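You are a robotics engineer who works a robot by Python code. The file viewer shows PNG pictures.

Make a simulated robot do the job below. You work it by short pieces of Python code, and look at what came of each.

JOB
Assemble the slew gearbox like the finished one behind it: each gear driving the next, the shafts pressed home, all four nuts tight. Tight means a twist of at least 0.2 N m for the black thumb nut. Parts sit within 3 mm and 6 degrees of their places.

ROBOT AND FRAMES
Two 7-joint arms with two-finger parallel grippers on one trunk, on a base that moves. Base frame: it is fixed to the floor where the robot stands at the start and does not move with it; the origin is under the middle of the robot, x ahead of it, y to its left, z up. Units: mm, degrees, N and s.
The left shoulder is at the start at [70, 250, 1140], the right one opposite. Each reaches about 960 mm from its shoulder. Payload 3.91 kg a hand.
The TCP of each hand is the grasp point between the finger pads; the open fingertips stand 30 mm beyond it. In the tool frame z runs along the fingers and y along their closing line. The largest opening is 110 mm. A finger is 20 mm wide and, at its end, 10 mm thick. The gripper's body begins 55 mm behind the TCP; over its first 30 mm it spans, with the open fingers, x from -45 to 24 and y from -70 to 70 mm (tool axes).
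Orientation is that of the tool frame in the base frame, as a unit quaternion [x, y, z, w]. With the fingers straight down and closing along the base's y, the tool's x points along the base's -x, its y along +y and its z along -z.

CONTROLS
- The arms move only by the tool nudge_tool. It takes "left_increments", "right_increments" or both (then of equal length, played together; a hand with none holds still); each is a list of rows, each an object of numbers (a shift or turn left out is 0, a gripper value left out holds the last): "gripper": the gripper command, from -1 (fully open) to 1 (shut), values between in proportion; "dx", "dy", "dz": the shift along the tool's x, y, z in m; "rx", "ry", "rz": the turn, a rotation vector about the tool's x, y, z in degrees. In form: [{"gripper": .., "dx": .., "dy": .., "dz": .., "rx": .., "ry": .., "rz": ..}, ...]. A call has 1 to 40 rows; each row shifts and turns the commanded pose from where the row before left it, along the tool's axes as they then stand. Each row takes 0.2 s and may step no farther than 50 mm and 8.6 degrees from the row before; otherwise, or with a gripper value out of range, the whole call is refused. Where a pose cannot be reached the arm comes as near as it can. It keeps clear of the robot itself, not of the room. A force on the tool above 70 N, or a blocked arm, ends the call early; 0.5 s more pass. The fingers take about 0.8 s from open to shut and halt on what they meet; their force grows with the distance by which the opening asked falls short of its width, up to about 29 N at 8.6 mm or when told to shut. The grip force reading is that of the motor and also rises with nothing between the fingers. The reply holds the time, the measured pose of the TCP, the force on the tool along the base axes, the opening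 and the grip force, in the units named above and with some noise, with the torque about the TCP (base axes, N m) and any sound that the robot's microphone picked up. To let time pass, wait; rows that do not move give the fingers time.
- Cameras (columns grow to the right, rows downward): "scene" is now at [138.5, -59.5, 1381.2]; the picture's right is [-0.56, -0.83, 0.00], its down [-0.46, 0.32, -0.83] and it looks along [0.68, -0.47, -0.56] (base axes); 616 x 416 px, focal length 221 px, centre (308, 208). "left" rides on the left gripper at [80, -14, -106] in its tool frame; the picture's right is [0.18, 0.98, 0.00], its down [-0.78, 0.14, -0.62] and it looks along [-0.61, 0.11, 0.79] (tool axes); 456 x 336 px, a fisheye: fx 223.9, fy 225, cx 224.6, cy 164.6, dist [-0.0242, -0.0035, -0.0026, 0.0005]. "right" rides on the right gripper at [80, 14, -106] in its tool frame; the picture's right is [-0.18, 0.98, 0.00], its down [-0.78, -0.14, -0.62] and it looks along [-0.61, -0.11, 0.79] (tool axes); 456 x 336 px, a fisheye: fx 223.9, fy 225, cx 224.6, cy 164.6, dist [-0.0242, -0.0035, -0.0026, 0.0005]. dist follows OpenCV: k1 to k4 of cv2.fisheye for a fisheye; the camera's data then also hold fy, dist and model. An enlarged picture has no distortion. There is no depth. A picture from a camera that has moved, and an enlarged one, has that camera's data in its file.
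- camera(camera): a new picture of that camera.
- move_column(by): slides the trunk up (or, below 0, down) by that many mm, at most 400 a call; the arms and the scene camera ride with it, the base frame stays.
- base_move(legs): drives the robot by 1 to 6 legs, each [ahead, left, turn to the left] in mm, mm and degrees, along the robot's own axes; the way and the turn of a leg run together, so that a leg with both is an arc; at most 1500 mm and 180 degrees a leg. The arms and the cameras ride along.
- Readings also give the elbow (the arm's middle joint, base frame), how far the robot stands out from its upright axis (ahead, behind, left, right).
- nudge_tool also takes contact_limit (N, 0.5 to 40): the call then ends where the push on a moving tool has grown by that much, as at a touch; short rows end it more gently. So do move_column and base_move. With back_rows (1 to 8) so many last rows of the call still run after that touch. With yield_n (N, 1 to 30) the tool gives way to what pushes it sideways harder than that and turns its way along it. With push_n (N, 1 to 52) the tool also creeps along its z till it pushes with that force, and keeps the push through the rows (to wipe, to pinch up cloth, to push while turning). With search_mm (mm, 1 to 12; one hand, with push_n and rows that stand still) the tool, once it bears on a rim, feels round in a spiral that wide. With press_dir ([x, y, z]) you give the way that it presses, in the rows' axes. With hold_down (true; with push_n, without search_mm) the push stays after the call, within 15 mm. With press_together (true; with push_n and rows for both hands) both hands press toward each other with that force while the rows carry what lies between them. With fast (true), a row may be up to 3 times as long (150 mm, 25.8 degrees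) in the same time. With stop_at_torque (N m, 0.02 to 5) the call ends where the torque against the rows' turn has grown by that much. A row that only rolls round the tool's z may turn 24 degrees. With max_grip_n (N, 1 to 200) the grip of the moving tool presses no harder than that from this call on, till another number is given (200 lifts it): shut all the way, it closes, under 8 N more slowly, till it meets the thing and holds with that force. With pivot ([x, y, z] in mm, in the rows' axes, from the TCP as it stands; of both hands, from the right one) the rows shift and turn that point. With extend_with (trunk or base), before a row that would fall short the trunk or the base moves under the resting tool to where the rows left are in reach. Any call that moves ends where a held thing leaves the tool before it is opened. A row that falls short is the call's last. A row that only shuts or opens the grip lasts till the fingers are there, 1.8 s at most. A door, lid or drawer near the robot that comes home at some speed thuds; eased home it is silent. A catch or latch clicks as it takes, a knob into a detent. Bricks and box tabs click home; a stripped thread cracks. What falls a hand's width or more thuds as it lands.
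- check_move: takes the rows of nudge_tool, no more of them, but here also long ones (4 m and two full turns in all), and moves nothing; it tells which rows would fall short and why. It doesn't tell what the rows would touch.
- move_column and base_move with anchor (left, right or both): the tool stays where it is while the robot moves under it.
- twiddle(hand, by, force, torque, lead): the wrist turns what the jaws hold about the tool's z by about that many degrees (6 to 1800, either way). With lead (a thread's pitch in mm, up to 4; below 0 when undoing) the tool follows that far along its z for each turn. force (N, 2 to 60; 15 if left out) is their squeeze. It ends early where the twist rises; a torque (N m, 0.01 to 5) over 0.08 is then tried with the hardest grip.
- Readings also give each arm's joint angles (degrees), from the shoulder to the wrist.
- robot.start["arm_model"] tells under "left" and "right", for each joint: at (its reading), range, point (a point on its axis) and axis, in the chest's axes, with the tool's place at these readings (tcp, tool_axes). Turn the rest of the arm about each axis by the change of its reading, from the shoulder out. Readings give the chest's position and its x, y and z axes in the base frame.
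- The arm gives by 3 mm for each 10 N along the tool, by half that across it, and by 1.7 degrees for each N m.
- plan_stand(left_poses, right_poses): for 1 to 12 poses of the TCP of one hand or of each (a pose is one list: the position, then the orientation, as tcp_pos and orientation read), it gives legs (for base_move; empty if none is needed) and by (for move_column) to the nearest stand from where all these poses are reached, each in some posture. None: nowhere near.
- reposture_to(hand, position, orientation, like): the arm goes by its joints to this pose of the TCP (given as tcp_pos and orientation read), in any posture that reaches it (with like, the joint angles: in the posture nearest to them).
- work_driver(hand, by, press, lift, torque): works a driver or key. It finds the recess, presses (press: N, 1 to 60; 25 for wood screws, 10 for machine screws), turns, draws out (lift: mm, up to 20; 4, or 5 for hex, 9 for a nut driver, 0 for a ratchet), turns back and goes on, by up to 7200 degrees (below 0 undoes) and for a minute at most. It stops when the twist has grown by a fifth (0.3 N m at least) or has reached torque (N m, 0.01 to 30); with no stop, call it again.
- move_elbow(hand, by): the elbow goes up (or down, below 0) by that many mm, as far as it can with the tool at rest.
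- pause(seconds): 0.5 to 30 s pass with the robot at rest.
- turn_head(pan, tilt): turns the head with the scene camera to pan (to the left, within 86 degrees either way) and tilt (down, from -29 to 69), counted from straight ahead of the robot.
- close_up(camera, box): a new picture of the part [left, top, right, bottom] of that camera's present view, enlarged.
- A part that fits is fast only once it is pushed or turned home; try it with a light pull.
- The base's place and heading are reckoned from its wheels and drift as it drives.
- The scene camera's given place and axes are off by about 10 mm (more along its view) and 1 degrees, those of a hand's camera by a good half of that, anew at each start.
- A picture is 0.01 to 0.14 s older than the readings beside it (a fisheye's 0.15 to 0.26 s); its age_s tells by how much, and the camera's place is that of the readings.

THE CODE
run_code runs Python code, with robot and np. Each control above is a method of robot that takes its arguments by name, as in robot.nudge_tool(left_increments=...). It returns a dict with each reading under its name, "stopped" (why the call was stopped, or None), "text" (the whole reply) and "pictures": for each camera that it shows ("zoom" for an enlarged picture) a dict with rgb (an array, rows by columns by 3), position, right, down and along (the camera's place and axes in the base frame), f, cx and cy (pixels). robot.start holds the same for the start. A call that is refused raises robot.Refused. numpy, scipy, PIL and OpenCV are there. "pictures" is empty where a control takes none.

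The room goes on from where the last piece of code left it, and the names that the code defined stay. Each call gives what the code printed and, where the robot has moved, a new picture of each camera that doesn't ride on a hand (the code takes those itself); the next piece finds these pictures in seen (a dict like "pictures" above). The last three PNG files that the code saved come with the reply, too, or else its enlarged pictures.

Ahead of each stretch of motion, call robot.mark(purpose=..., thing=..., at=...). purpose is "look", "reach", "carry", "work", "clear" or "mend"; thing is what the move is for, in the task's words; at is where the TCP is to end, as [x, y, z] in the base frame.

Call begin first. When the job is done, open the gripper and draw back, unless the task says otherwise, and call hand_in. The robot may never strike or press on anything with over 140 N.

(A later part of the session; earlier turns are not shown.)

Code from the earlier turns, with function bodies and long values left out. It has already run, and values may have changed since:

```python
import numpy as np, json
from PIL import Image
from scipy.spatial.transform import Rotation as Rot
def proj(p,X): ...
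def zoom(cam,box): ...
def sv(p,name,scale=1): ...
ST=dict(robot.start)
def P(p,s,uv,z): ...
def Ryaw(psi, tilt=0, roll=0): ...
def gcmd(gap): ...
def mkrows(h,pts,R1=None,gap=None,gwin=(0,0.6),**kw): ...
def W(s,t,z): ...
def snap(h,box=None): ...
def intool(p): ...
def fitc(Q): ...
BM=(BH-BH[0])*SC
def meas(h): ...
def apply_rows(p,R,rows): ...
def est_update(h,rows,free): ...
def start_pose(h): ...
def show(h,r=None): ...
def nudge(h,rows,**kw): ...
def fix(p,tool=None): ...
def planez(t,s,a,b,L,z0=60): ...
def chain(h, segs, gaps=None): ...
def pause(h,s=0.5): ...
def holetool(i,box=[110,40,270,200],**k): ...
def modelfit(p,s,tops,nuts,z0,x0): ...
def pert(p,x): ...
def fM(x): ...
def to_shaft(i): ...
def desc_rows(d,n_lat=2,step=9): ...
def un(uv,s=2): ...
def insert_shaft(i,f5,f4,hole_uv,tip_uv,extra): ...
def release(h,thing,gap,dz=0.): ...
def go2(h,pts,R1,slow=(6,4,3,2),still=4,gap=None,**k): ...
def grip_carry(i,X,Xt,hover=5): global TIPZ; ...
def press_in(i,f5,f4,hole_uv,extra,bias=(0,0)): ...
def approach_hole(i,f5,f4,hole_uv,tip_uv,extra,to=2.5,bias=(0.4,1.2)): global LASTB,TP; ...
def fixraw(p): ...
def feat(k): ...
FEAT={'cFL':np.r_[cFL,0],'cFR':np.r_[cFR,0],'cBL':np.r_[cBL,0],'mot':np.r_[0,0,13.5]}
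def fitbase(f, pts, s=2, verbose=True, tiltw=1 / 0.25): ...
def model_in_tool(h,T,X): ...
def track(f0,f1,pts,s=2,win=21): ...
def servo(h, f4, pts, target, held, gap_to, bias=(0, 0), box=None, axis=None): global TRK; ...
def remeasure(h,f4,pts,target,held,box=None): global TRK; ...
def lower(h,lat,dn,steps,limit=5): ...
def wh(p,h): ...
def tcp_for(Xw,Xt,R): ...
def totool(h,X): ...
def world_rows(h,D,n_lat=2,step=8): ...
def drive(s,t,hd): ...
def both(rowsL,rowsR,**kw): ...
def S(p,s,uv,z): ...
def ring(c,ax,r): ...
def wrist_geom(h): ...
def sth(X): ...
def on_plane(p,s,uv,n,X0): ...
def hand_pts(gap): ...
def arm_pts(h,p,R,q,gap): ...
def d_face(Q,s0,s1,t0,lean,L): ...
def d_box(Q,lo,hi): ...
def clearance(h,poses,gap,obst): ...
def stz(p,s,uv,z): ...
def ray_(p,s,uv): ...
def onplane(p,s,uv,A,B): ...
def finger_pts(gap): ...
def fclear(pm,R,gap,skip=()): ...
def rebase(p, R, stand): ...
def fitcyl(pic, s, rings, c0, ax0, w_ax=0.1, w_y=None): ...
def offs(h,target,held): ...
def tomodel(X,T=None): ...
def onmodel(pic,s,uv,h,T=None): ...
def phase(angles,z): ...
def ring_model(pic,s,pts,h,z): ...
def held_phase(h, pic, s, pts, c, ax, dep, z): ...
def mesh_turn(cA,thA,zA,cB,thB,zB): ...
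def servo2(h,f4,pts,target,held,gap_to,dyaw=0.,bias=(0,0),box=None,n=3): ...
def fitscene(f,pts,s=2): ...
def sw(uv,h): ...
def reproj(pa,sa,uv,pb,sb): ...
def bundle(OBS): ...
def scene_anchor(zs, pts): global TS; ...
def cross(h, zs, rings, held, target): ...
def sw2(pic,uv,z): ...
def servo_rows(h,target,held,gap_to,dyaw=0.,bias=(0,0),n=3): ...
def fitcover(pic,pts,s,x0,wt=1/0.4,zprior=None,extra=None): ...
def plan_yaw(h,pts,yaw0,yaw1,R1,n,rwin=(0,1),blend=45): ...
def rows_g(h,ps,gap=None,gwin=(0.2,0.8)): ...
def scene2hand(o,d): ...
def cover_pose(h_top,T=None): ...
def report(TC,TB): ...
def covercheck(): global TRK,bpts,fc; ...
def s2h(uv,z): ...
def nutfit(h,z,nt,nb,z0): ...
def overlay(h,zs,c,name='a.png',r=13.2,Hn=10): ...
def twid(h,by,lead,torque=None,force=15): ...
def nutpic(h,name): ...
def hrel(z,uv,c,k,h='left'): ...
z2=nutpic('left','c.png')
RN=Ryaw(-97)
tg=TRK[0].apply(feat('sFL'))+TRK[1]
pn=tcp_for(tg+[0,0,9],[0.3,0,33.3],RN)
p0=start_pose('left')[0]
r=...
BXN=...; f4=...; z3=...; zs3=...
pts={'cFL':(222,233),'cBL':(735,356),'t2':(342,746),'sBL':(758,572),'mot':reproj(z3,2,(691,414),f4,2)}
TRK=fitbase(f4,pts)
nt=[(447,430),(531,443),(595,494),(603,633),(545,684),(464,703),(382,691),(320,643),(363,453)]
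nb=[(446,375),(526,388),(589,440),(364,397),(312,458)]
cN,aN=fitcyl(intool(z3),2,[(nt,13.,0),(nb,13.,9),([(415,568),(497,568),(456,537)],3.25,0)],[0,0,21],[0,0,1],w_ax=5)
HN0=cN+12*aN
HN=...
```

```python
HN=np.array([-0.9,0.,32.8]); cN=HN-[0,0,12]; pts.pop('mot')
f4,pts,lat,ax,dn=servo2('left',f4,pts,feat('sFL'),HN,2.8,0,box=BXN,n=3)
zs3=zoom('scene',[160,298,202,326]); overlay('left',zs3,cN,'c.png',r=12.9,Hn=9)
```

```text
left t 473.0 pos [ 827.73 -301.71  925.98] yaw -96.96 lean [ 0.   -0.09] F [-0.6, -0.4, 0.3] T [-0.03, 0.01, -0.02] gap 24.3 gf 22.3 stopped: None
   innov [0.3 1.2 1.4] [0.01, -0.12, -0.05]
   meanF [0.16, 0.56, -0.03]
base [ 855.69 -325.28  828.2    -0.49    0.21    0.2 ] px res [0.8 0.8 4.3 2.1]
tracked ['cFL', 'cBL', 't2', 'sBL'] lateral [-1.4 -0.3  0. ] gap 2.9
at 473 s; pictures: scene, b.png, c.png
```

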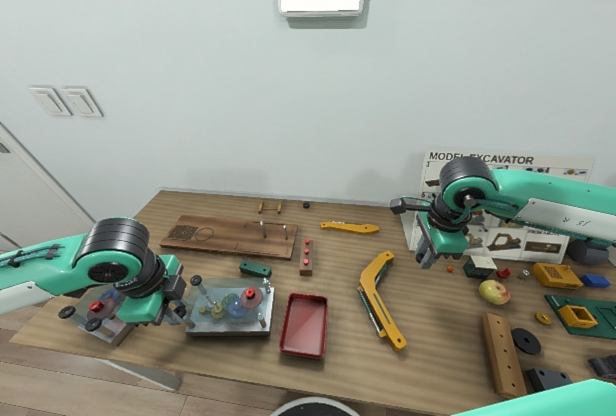

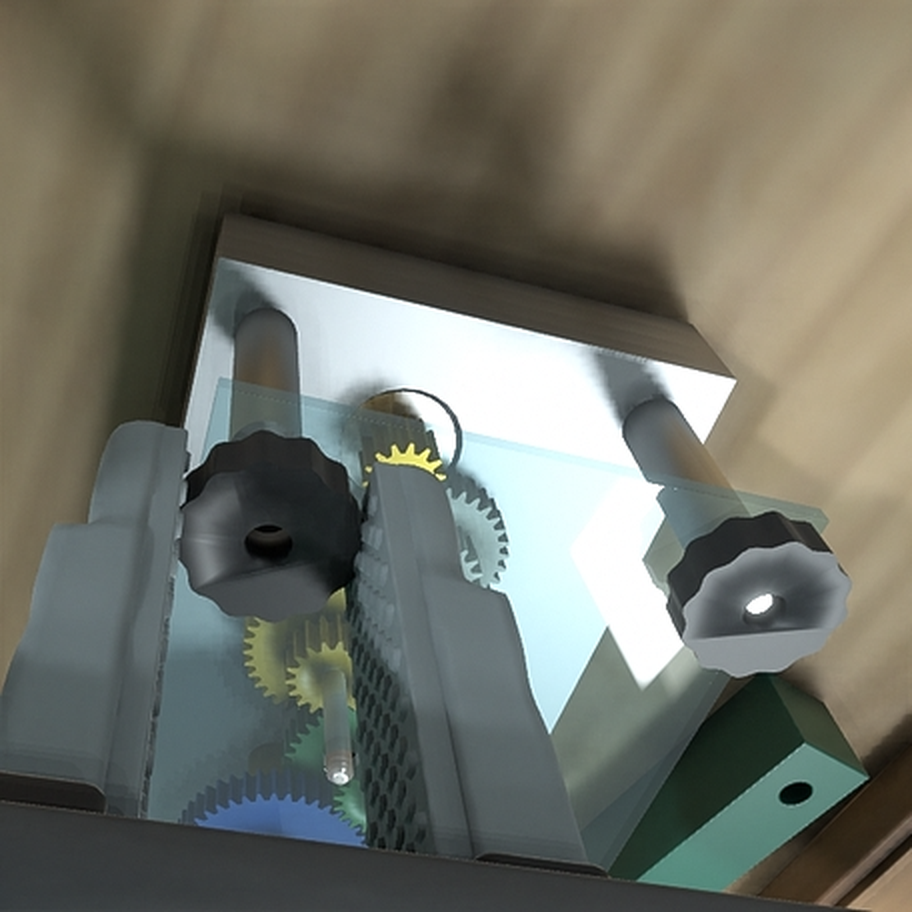

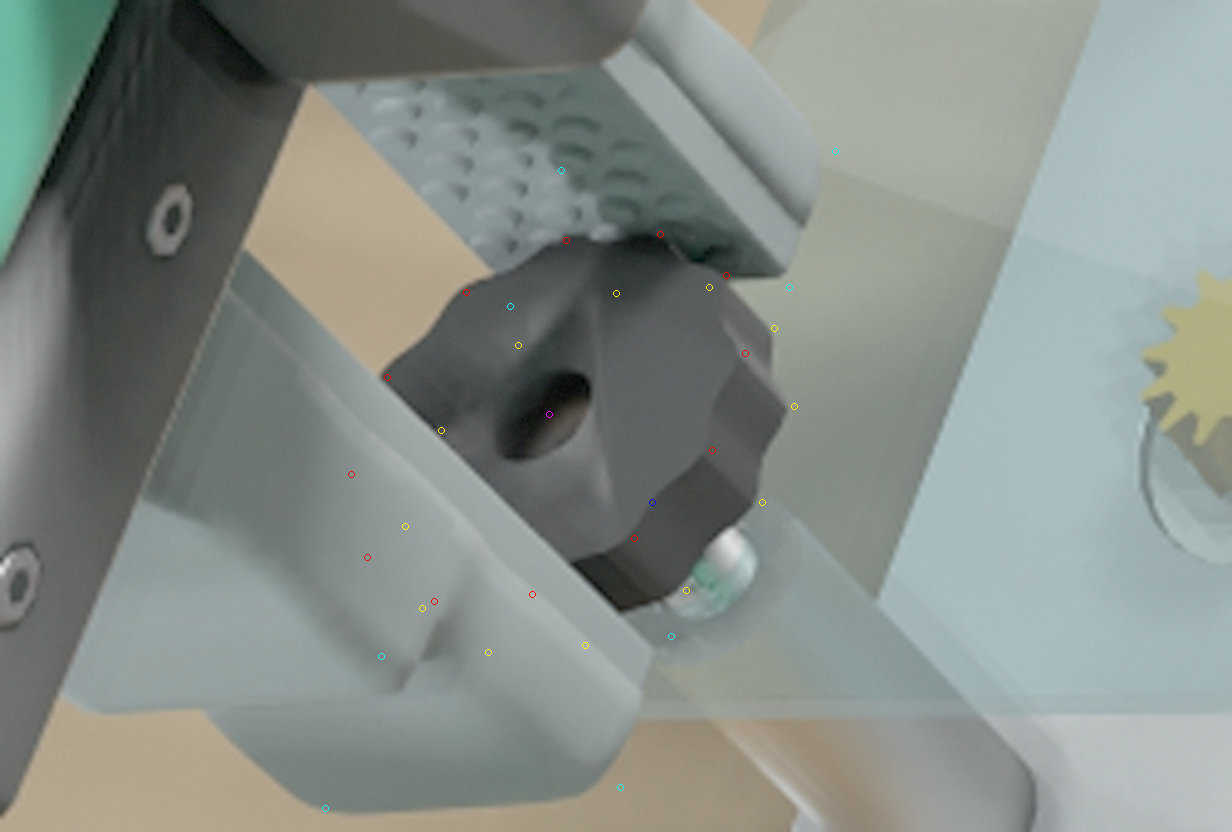

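```python
scene_anchor(zs3,{'hFL':(729,580)})
H_=cross('left',zs3,[([(463,288),(568,238),(664,237),(726,282),(738,366),(703,460),(620,547)],12.9,12),([(772,342),(787,412),(755,503),(668,597)],12.9,3),([(544,416)],0.,12)],HN,feat('sFL')); print(HN,H_)
lat,ax,dn=offs('left',feat('sFL'),H_)
```

```text
shift [ 0.  -0.1  0. ] res [-0.  0.]
hand only [0.42, 1.35, 2.89] | both: scene [0.16, 1.79, 3.39] hand [0.4, 1.64, 3.39] rms 0.12
[-0.9  0.  32.8] [-0.6 -0.2 32.3]
lateral [-1.73, -0.09, 0.01] gap 3.4 dn [0.005, -0.004, 1.0]
at 473 s; pictures: none, as the robot has not moved
```

```python
r=lower('left',np.array([-1.55,-0.15,0]),dn,[0.3,1,1.5,1.5,1.5,1.5,1,1,1,0.7],limit=4)
f4,pts,lat,ax,dn=remeasure('left',f4,pts,feat('sFL'),HN,BXN)
```

```text
left t 475.1 pos [ 826.84 -302.82  919.  ] yaw -96.91 lean [ 0.07 -0.11] F [-0.1, -0.7, -1.1] T [0.05, 0.03, 0.01] gap 24.3 gf 22.4 stopped: stopped in row 8 (left hand): the force on the tool changed by as much as was asked; the commanded pose now lies on the row's line, as far along as the tool got
   >> ["stopped in row 8 (left hand): the force on the tool changed by as much as was asked; the commanded pose now lies on the row's line, as far along as the tool got"]
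went down 7.0 of 11.0
base [ 855.43 -325.16  828.92   -0.28    0.21    0.24] px res [0.8 0.9 4.3 2.2]
tracked ['cFL', 'cBL', 't2', 'sBL'] lateral [-0.2  0.1  0. ] gap -4.8
at 475 s; pictures: scene, b.png
```

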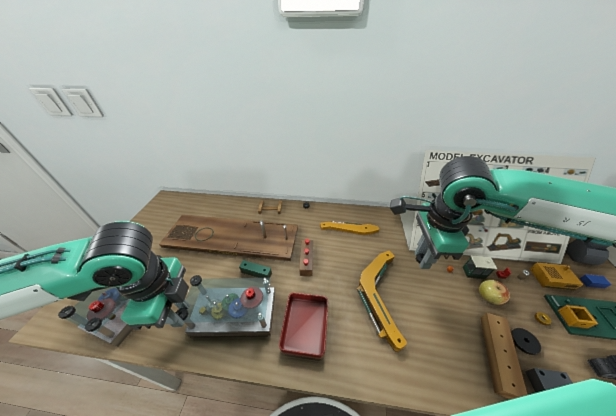

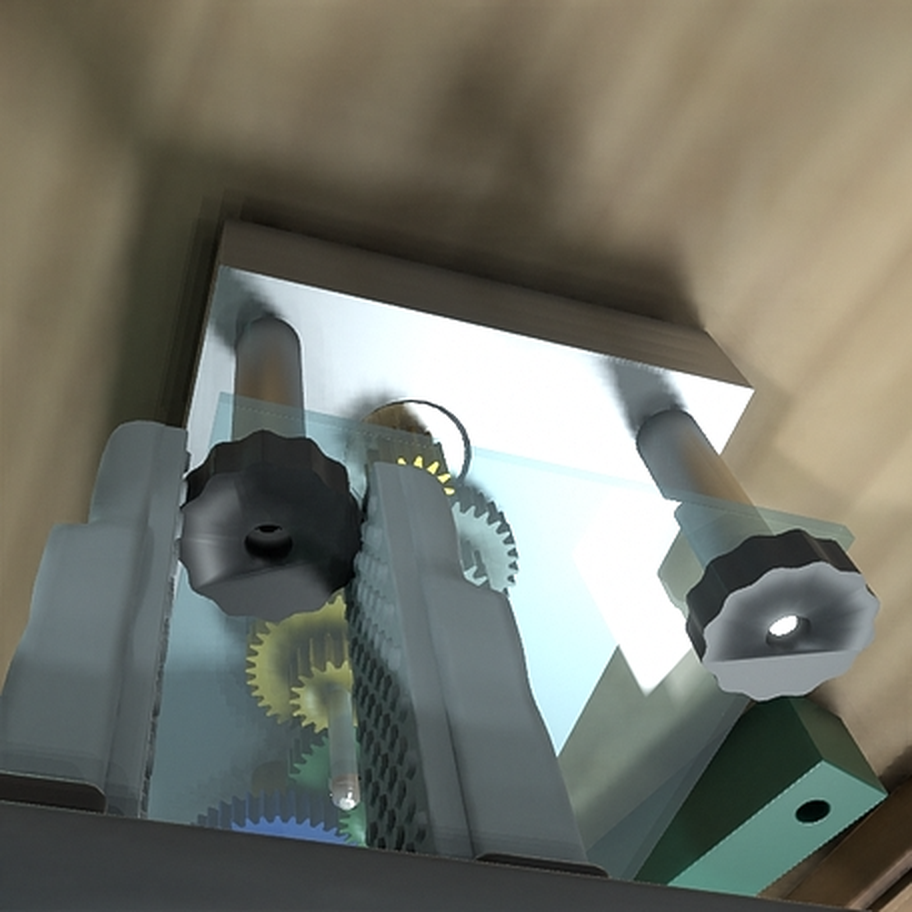

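```python
robot.mark(purpose='work',thing='black thumb nut',at=[float(x) for x in start_pose('left')[0]-[0,0,5]])
nudge('left',[dict(dz=0.001,dx=-0.0004)],max_grip_n=200)
r=twid('left',1800,1.0,torque=0.32)
z3=nutpic('left','a.png')
zs=zoom('scene',[165,262,280,340]); sv(zs,'b.png',2)
```

```text
left t 475.7 pos [ 826.83 -303.05  918.49] yaw -96.93 lean [ 0.07 -0.06] F [-0.2, 3.7, 2.1] T [0.05, 0.02, 0.01] gap 24.2 gf 28.8 stopped: None
   innov [0.1 0.3 1. ] [0.02, 0.13, 0.04]
left t 541.0 pos [ 827.24 -304.98  913.53] yaw 132.01 lean [-0.32  0.08] F [-0.2, 0.2, -0.6] T [-0.01, 0.01, -0.01] gap 38.4 gf 0.0 stopped: None
   >> ['fingers rolled: 1210.0', 'strokes: 8'] [61.8, 54.6, -66.1, 137.4, 79.4, -101.9, -149.7]
at 541 s; pictures: scene, a.png, b.png
```

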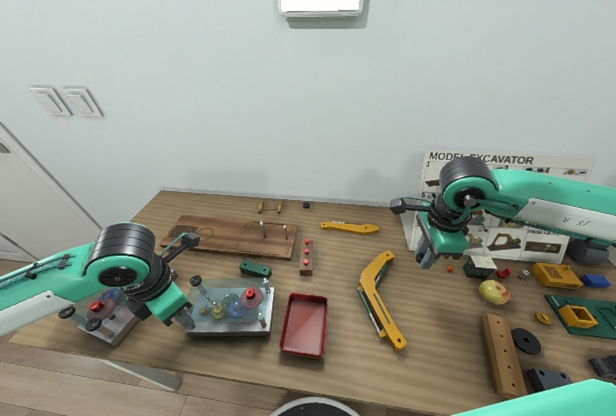

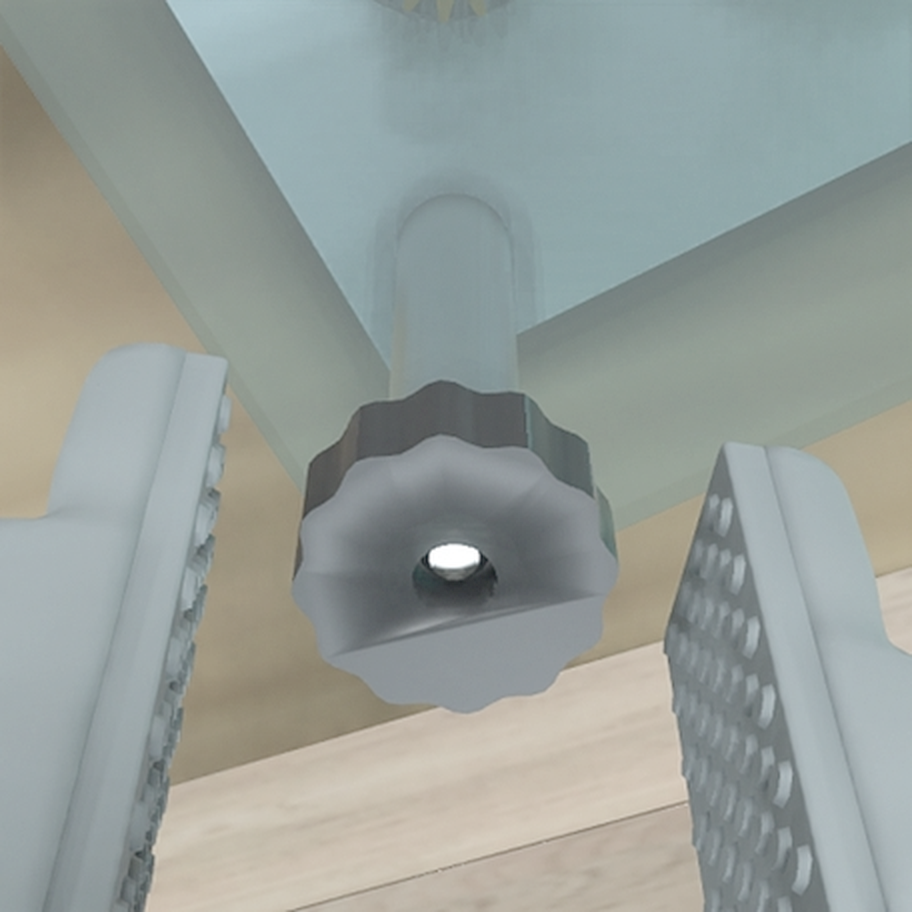

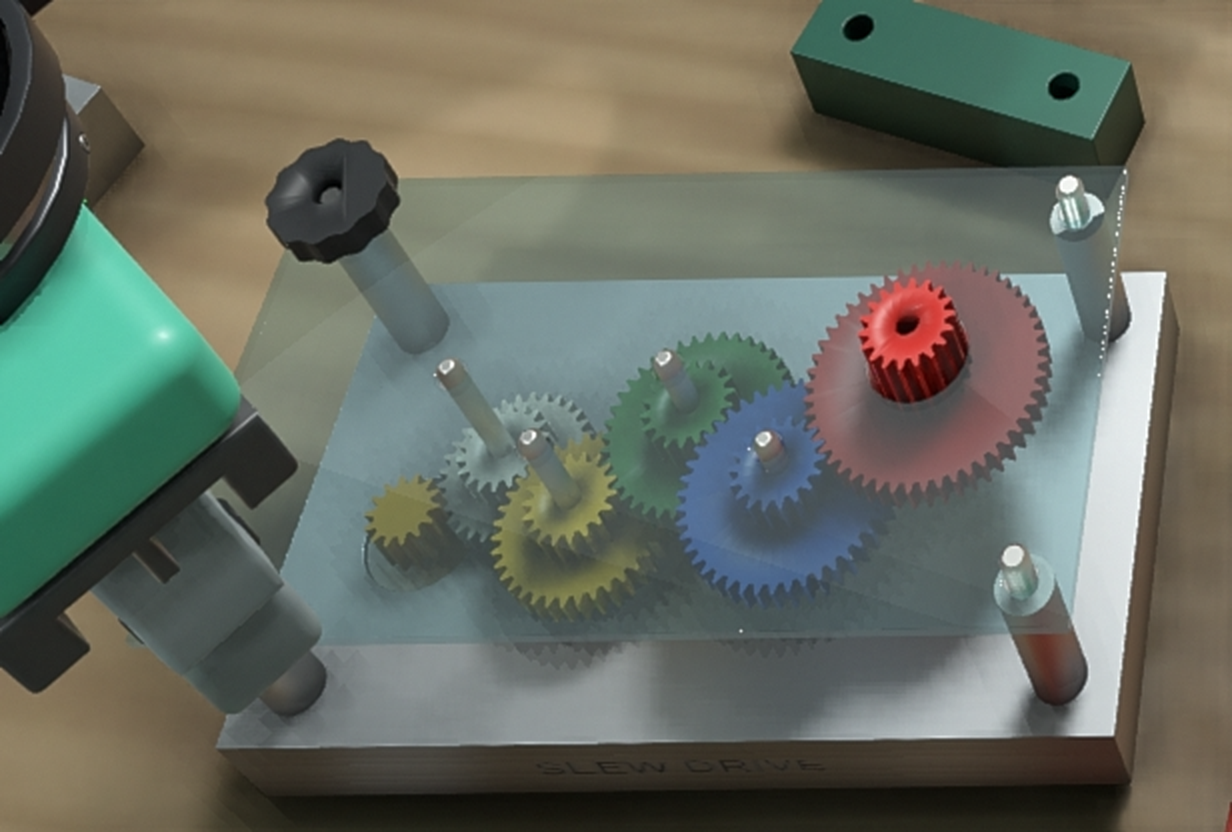

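```python
r=twid('left',900,0.8,torque=0.32)
z3=nutpic('left','a.png')
zs=zoom('scene',[165,262,280,340]); sv(zs,'b.png',2)
```

```text
left t 572.6 pos [ 826.87 -304.39  915.52] yaw -113.97 lean [-0.2  0.3] F [0.5, 0.6, 1.0] T [-0.03, 0.0, 0.01] gap 38.1 gf 0.1 stopped: it turns too hard, or the strokes slip, at about 0.26 N m
   >> ['fingers rolled: 234.0', 'strokes: 4', 'stopped: it turns too hard, or the strokes slip, at about 0.26 N m'] [55.3, 52.5, -58.6, 137.5, 77.8, -106.8, -36.6]
at 573 s; pictures: scene, a.png, b.png
```

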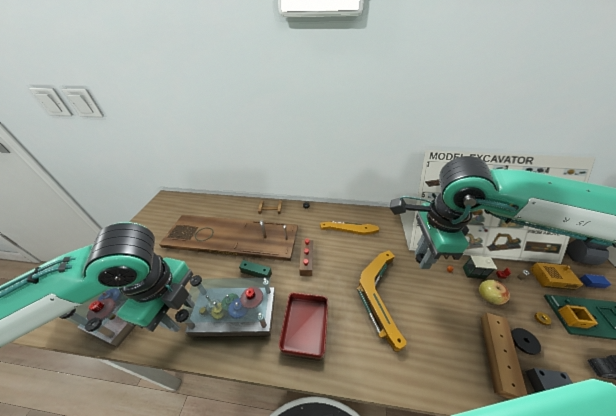

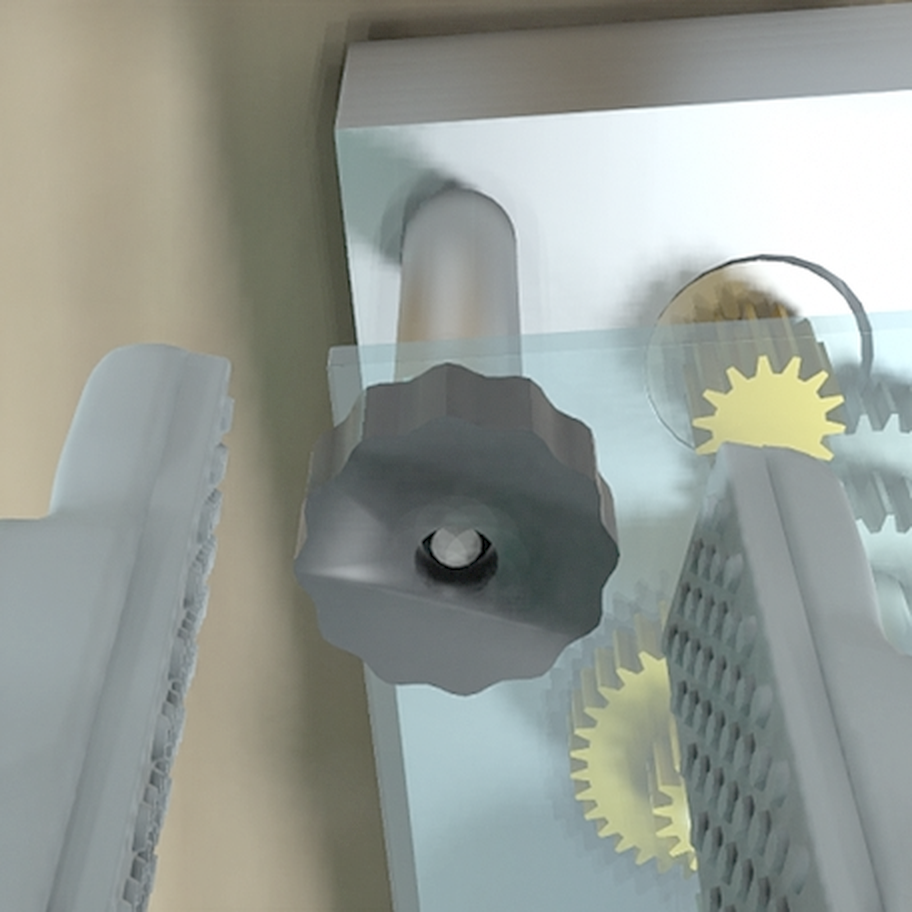

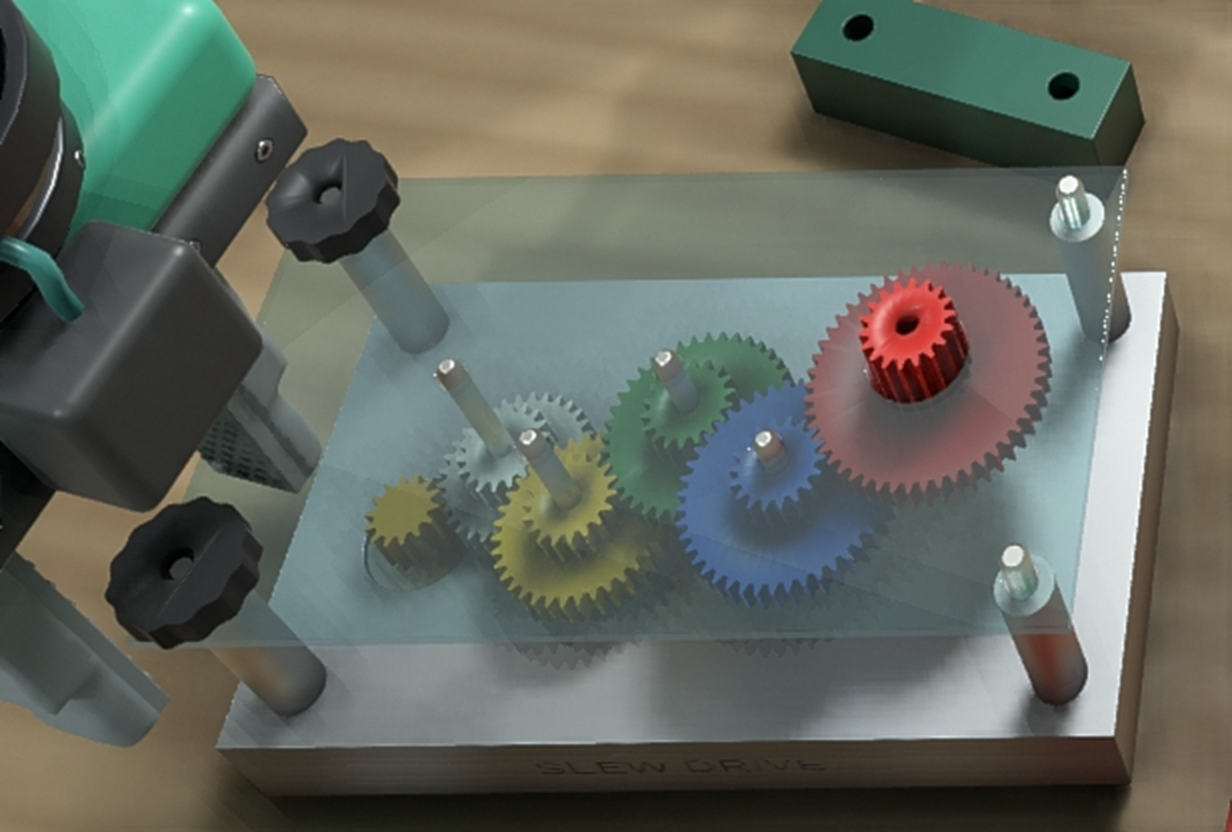

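```python
r=twid('left',60,1.0,torque=0.32,force=30)
zs=zoom('scene',[165,262,280,340]); sv(zs,'b.png',2)
z1=nutpic('right','a.png')
```

```text
left t 587.0 pos [ 827.19 -304.59  915.4 ] yaw -140.65 lean [-0.3   0.25] F [0.4, -0.2, 0.2] T [-0.02, 0.01, -0.01] gap 38.2 gf 0.1 stopped: None
   >> ['fingers rolled: 60.0', 'strokes: 2'] [56.7, 52.9, -60.0, 137.4, 78.4, -106.0, -63.0]
at 587 s; pictures: scene, b.png, a.png
```

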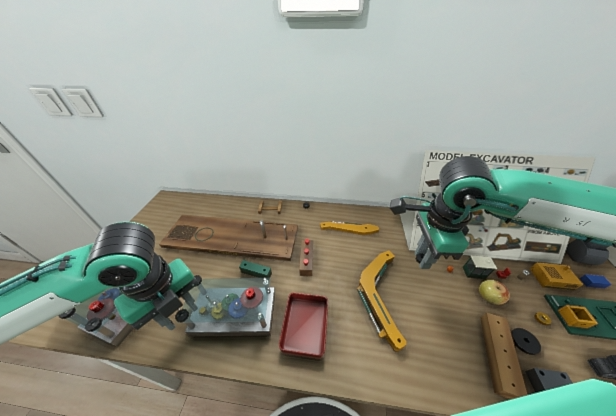

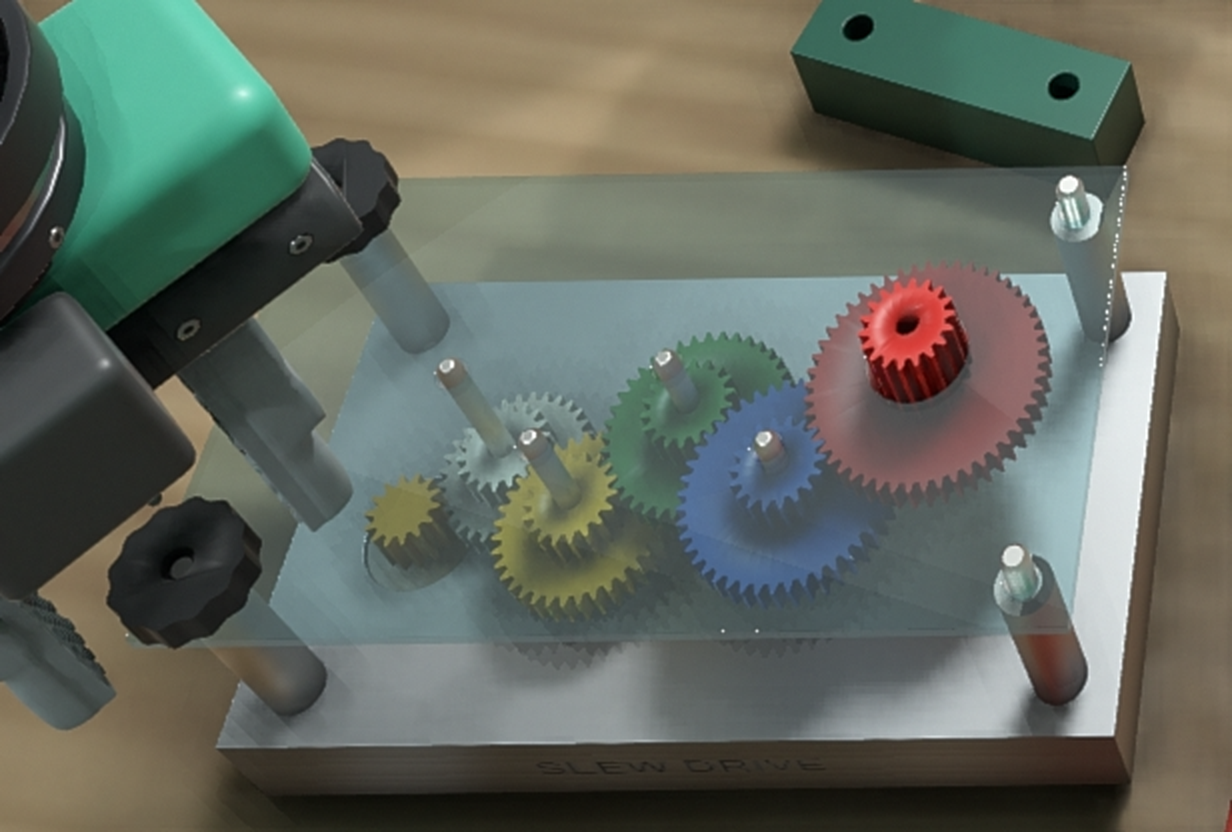

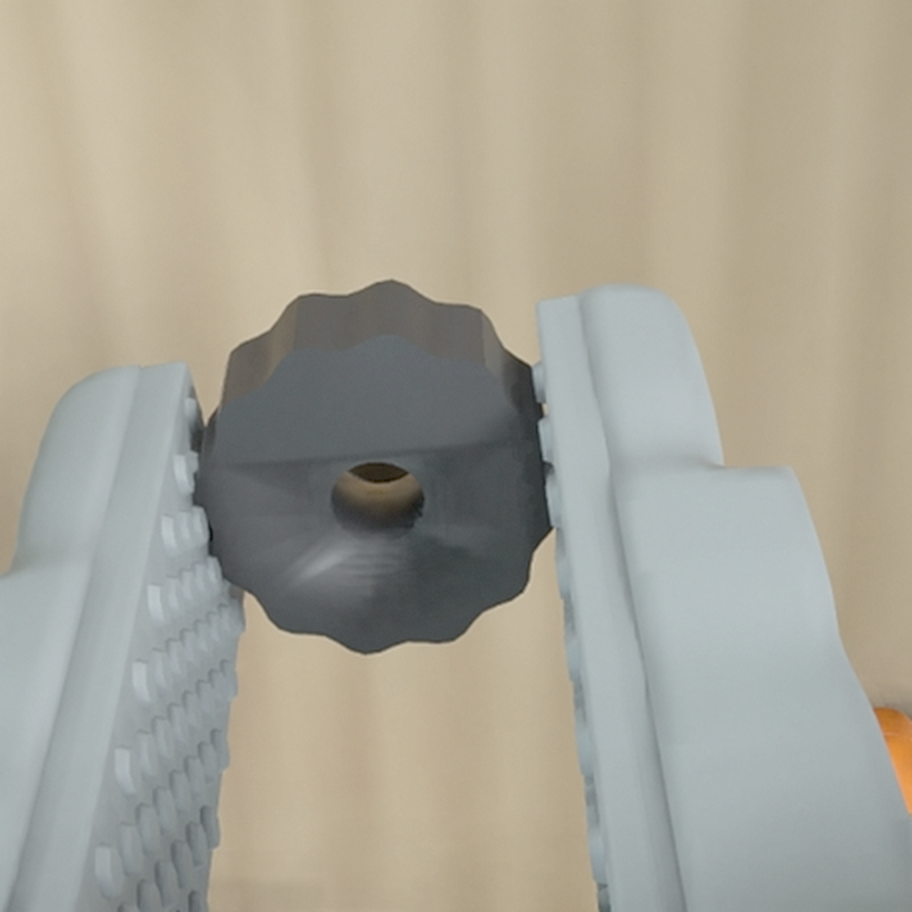

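```python
z4=nutpic('left','a.png')
def seam(z,a,b,zt=892):
    A=P(z,2,a,zt); B=P(z,2,b,zt); return np.degrees(np.arctan2(*(B-A)[1::-1]))
print('before',seam(z3,(305,572),(570,632)))
```

```text
before -28.428363526608926
at 587 s; pictures: a.png
```

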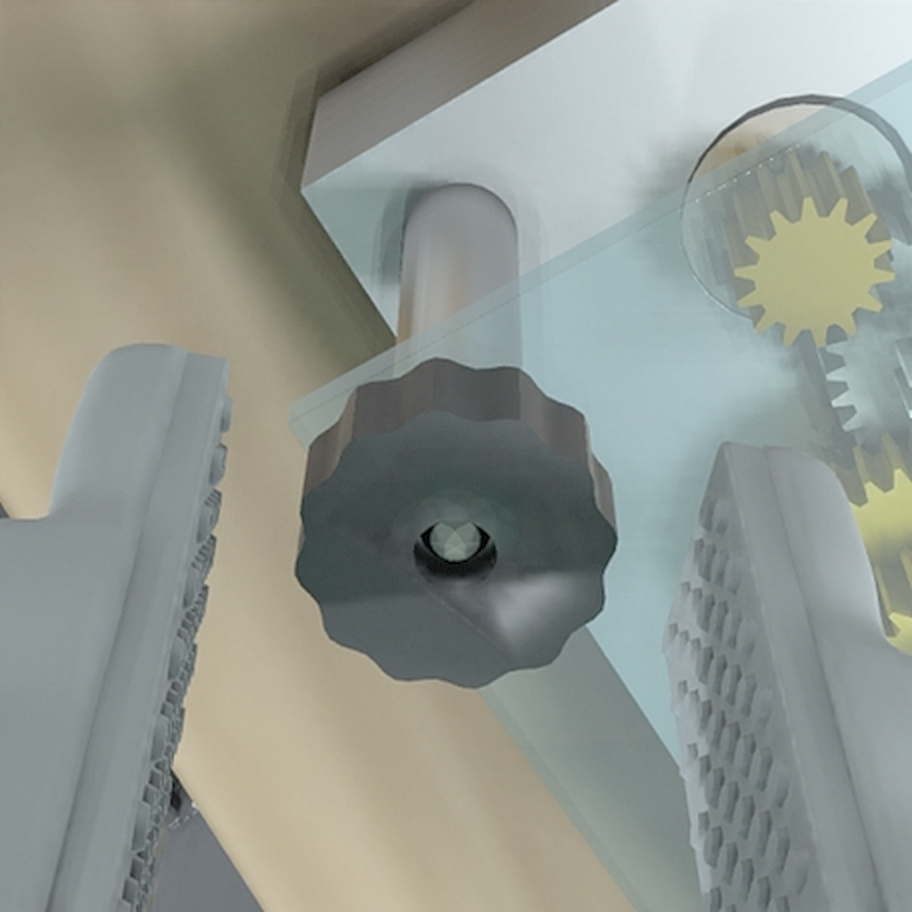

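```python
print('now',seam(z4,(330,490),(500,650)))
r=nudge('left',[dict(gripper=1.),{},{}],max_grip_n=200); y0=ST['left_joint angles'][6]
r=nudge('left',[dict(rz=3.,dz=0.000008)]*33,stop_at_torque=0.33); print('turned',y0-ST['left_joint angles'][6],r.get('heard'))
```

```text
now -88.45627228854394
left t 588.0 pos [ 827.38 -304.31  915.44] yaw -140.65 lean [-0.31  0.24] F [-0.5, -0.2, -0.6] T [-0.03, -0.09, 0.0] gap 24.6 gf 29.1 stopped: None
   innov [0.4 0.6 0.1] [-0.0, -0.02, -0.02]
   meanF [-0.66, 0.43, 1.3]
left t 588.9 pos [ 827.36 -303.38  916.85] yaw -143.17 lean [-0.46  0.32] F [-0.6, 2.8, 0.2] T [-0.05, -0.04, -0.11] gap 24.6 gf 28.8 stopped: stopped in row 3 (left hand): the torque grew by the amount asked; the commanded pose is now the measured one
   >> ['stopped in row 3 (left hand): the torque grew by the amount asked; the commanded pose is now the measured one']
turned 2.299999999999997 None
at 589 s; pictures: scene
```

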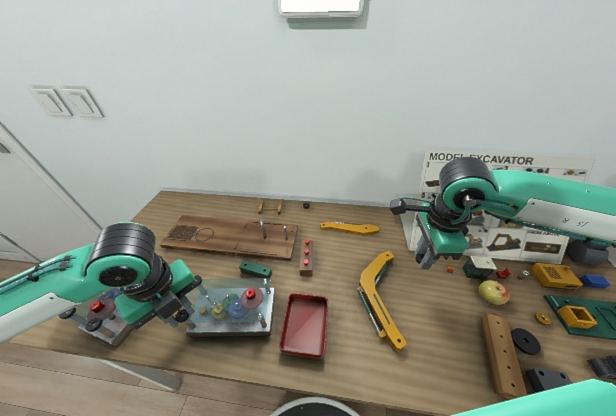

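```python
nt=[(391,336),(481,361),(524,594),(457,641),(367,653),(283,629),(222,575),(296,350),(217,413)]; nb=[(390,280),(478,306),(532,366),(299,295),(232,350)]
cN,aN=fitcyl(intool(z1),2,[(nt,13.,0),(nb,13.,9),([(331,500),(425,500),(378,462)],3.25,0)],[0,0,21],[0,0,1],w_ax=5); HN0=cN+12*aN
release('left','black thumb nut',38)
p0=start_pose('left')[0]; pl=W(190,130,1020)
rowsL=mkrows('left',[p0+[0,0,70],pl],Ryaw(-100),gap=70,gwin=(0.3,0.9),blend=35,rwin=(0.2,1),step=34)
TRK=(Rot.from_euler('z',-0.45,degrees=True),np.array([857.3,-324.8,828.3]))
RN=Ryaw(-97); tg=TRK[0].apply(feat('sFR'))+TRK[1]; pn=tcp_for(tg+[0,0,9],HN0,RN)
rowsR=[{}]*3+mkrows('right',[W(800,215,960),pn+[0,-10,32],pn+[0,0,10]],RN,step=34,blend=40)+[dict(dz=s_/1000) for s_ in (5,3,2)]+[{}]*4
robot.mark(purpose='carry',thing='black thumb nut',at=[float(x) for x in pn-[0,0,14]])
r=both(rowsL,rowsR)
if r:
    BXN=[170,10,340,170]; f4=fix(snap('right',BXN)); sv(f4,'a.png',2)
    zs3=zoom('scene',[238,298,280,326]); im=Image.fromarray(zs3['rgb']).resize((1232,832),Image.LANCZOS); Image.fromarray((255*(np.array(im)/255.)**0.6).astype(np.uint8)).save('b.png')
    print({k:np.round(proj(f4,TRK[0].apply(feat(k))+TRK[1])[0]*2) for k in ['t1','t2','t3','t4','sBR','sFR','cFR','cBR']})
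```

```text
top [1.82, 0.01, 18.64] axis [-0.002, 0.002, 1.0] dtilt [-0.1 -0.1] rms mm 0.103
left t 589.5 pos [ 827.33 -303.69  916.69] yaw -142.97 lean [-0.46  0.33] F [-1.0, 0.4, 0.9] T [0.01, 0.0, -0.03] gap 38.2 gf 0.0 stopped: None
   innov [-0.1 -0.6 -0.3] [0.01, 0.01, -0.57]
   meanF [-0.64, 0.47, -0.57]
left t 595.1 pos [ 933.15  -82.48 1019.83] yaw -99.95 lean [ 0.04 -0.01] F [0.1, 0.0, -0.4] T [0.0, 0.01, 0.02] gap 70.3 gf 0.0 stopped: None
    [75.7, 75.3, -62.8, 112.7, 91.6, -103.5, -63.2] [  86.3 -218. ] 1124.5
right t 595.1 pos [ 798.04 -466.01  927.1 ] yaw -97.04 lean [ 0.06 -0.04] F [0.4, 0.4, 0.0] T [-0.02, 0.02, 0.02] gap 24.1 gf 22.6 stopped: None
    [81.3, 10.2, -87.0, 121.4, -97.0, 95.8, 27.7] [907.5 303.9] 1084.7
{'t1': array([ 606., -829.]), 't2': array([ 420., -347.]), 't3': array([574., -35.]), 't4': array([420., 261.]), 'sBR': array([763., 636.]), 'sFR': array([271., 691.]), 'cFR': array([224., 627.]), 'cBR': array([684., 571.])}
at 595 s; pictures: scene, a.png, b.png
```

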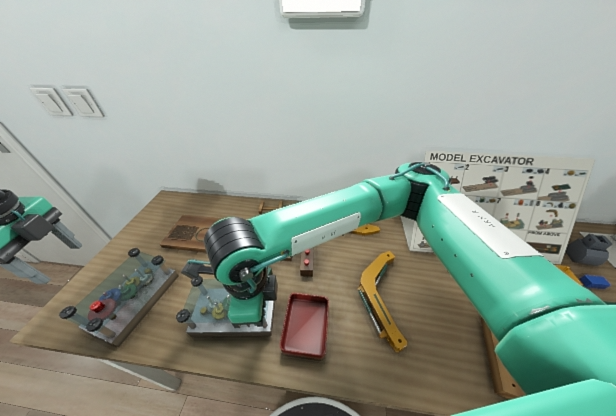

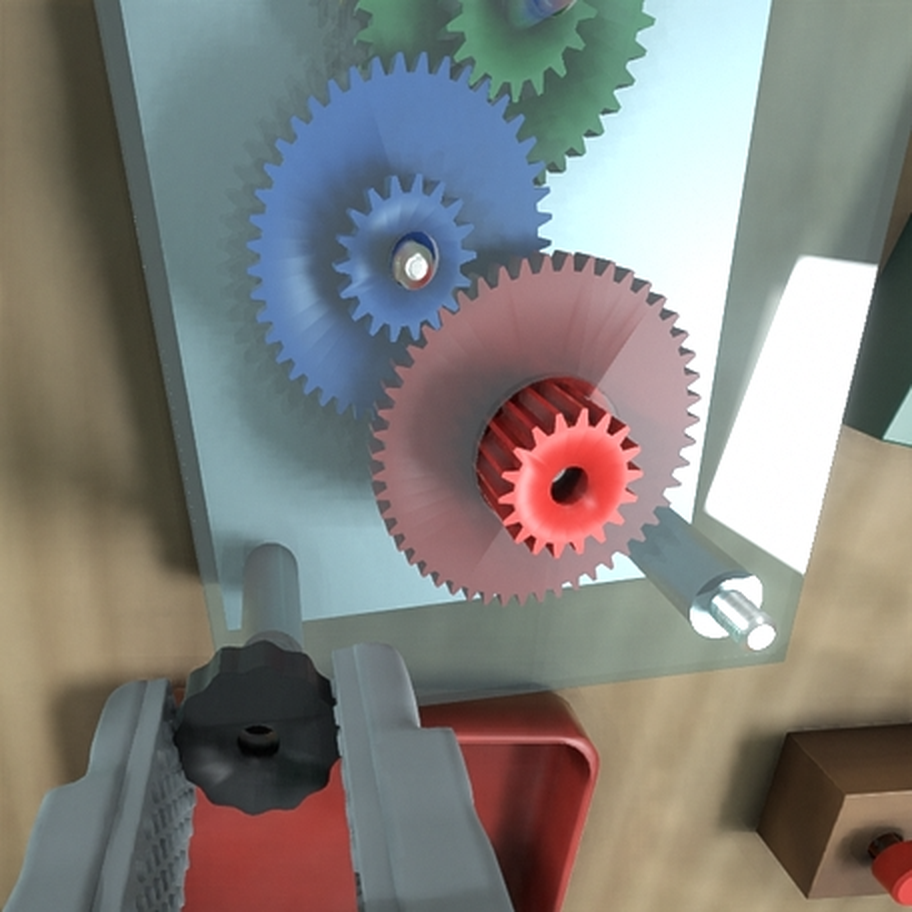

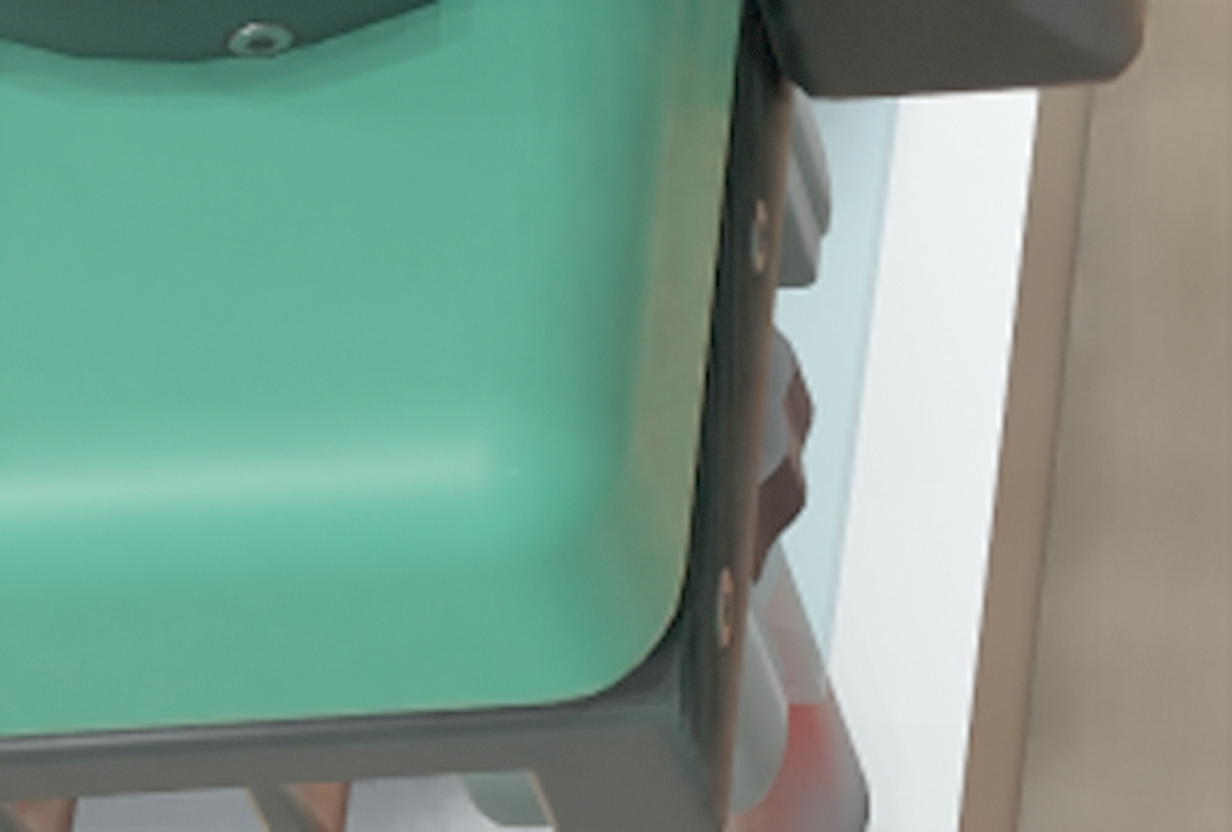

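```python
import inspect
f4=fix(snap('right',BXN)); sv(f4,'a.png',2)
pts={'t4':(415,267),'sBR':(761,636),'cFR':(226,629)}
FEAT['p5t']=np.r_[FEAT['p5'][:2],66.]
print(BM)
for k in ['t3','t4','t5','sBR','cFR','sFR']:
    try: print(k,feat(k), proj(f4,(TRK[0].apply(feat(k))+TRK[1])[None])*2)
    except Exception as e: print(k,e)
```

```text
[[   0.     0. ]
 [   8.1  -21.6]
 [ -10.8  -40.9]
 [   1.7  -67.2]
 [ -20.1  -89.5]
 [  -5.4 -120.1]]
t3 [  1.7 -67.2  56.2] [[573.6 -34.8]]
t4 [-20.1 -89.5  56.2] [[419.8 261.4]]
t5 [  -5.4 -120.1   56.2] [[555.  464.6]]
sBR [  23.2 -154.4   61.9] [[763.5 635.9]]
cFR [ -70.7 -151.8    0. ] [[223.8 627. ]]
sFR [ -56.1 -140.8   61.9] [[270.9 691.5]]
at 595 s; pictures: a.png
```

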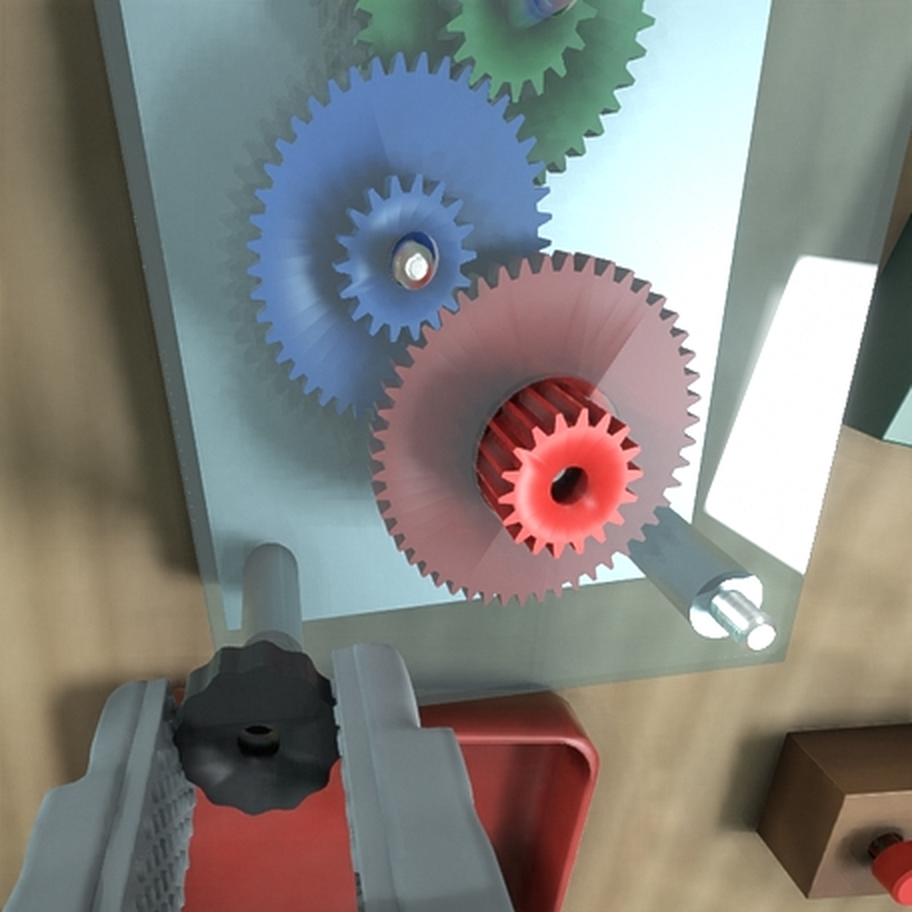

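```python
FEAT['q5']=np.r_[BM[5],66.]
pts={'t4':(415,267),'sBR':(761,635),'cFR':(226,629),'q5':(569,485)}
TRK0=TRK
TRK=fitbase(f4,pts)
lat,ax,dn=offs('right',feat('sFR'),HN0)
# overlay the FR post
im=Image.fromarray(f4['rgb']).resize((912,912),Image.LANCZOS); from PIL import ImageDraw
d=ImageDraw.Draw(im)
def ringm(c,r,col):
    a=np.linspace(0,2*np.pi,40); X=np.c_[c[0]+r*np.cos(a),c[1]+r*np.sin(a),np.full(40,c[2])]
    U=(proj(f4,TRK[0].apply(X)+TRK[1])+.5)*2-.5
    for u in U: d.ellipse([u[0]-.8,u[1]-.8,u[0]+.8,u[1]+.8],fill=col)
for k in ['FR','BR']:
    c=feat('h'+k); ringm([c[0],c[1],0],6,'yellow'); ringm(c,6,'lime'); ringm(feat('s'+k),3,'red')
im.crop((130,470,830,870)).resize((1400,800),Image.LANCZOS).save('a.png')
```

```text
base [ 855.97 -325.05  827.52    0.06    0.04   -0.12] px res [0.3 0.1 0.3 0.3]
lateral [-1.53, 1.72, 0.0] gap 7.2 dn [0.002, 0.001, 1.0]
at 595 s; pictures: a.png
```

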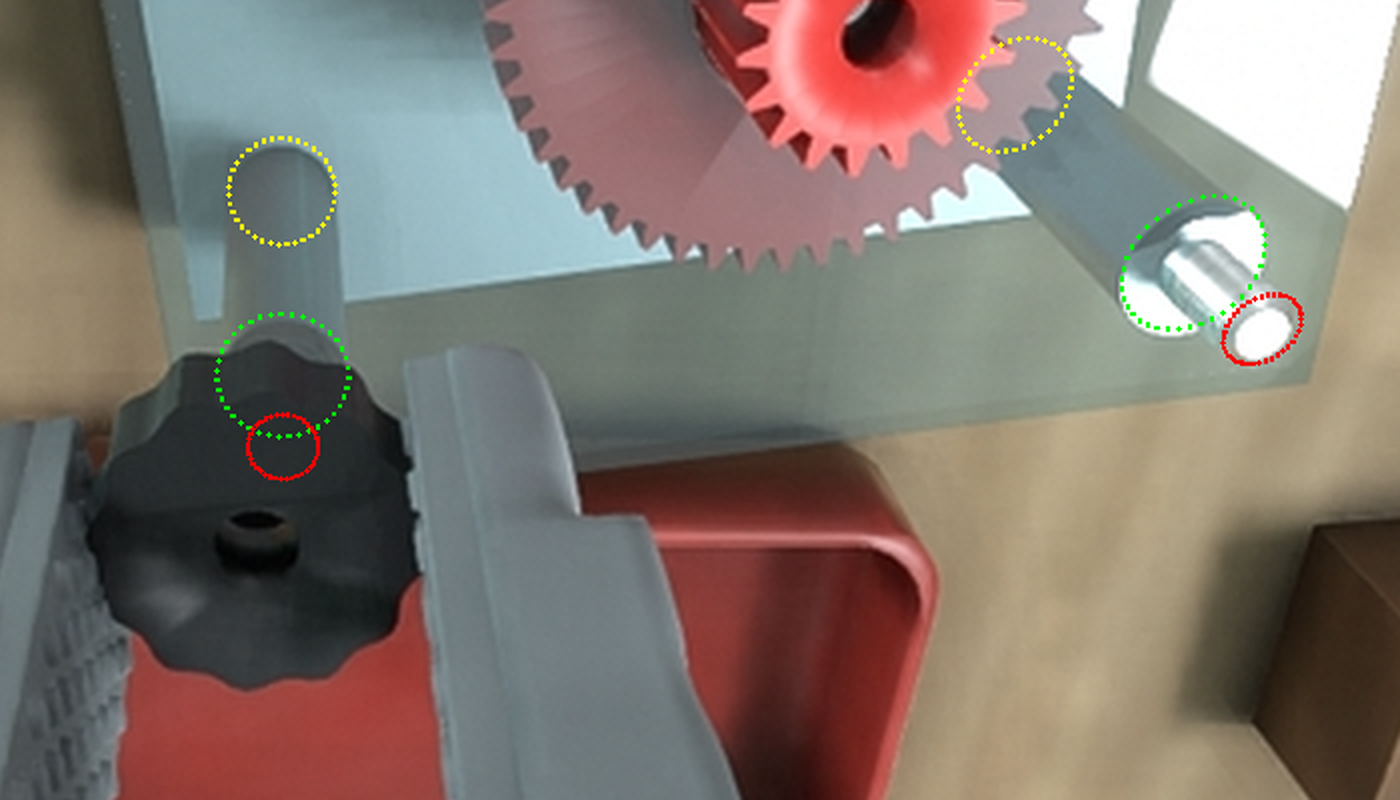

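```python
robot.mark(purpose='carry',thing='thumb nut to the front right stud',at=[799.5,-464.5,918])
f5,pts5,lat,ax,dn=servo2('right',f4,pts,feat('sFR'),HN0,3.2,0.,box=BXN)
print(ST['right_tcp_pos'] if 'right_tcp_pos' in ST else start_pose('right')[0])
```

```text
right t 596.3 pos [ 800.4  -467.83  923.78] yaw -97.08 lean [ 0.1  -0.08] F [-0.1, -0.4, 0.1] T [-0.01, 0.04, 0.01] gap 24.1 gf 22.9 stopped: None
   innov [ 1.7 -0.2  1.4] [-0.14, -0.09, 0.09]
   meanF [0.06, 0.24, -0.35]
base [ 855.81 -323.35  828.44    0.01    0.16   -0.01] px res [0.2 0.5 0.3 0.8]
tracked ['t4', 'sBR', 'cFR', 'q5'] lateral [ 1.6 -1.2 -0. ] gap 3.2
[800.1, -467.7, 925.2]
at 596 s; pictures: scene, b.png
```

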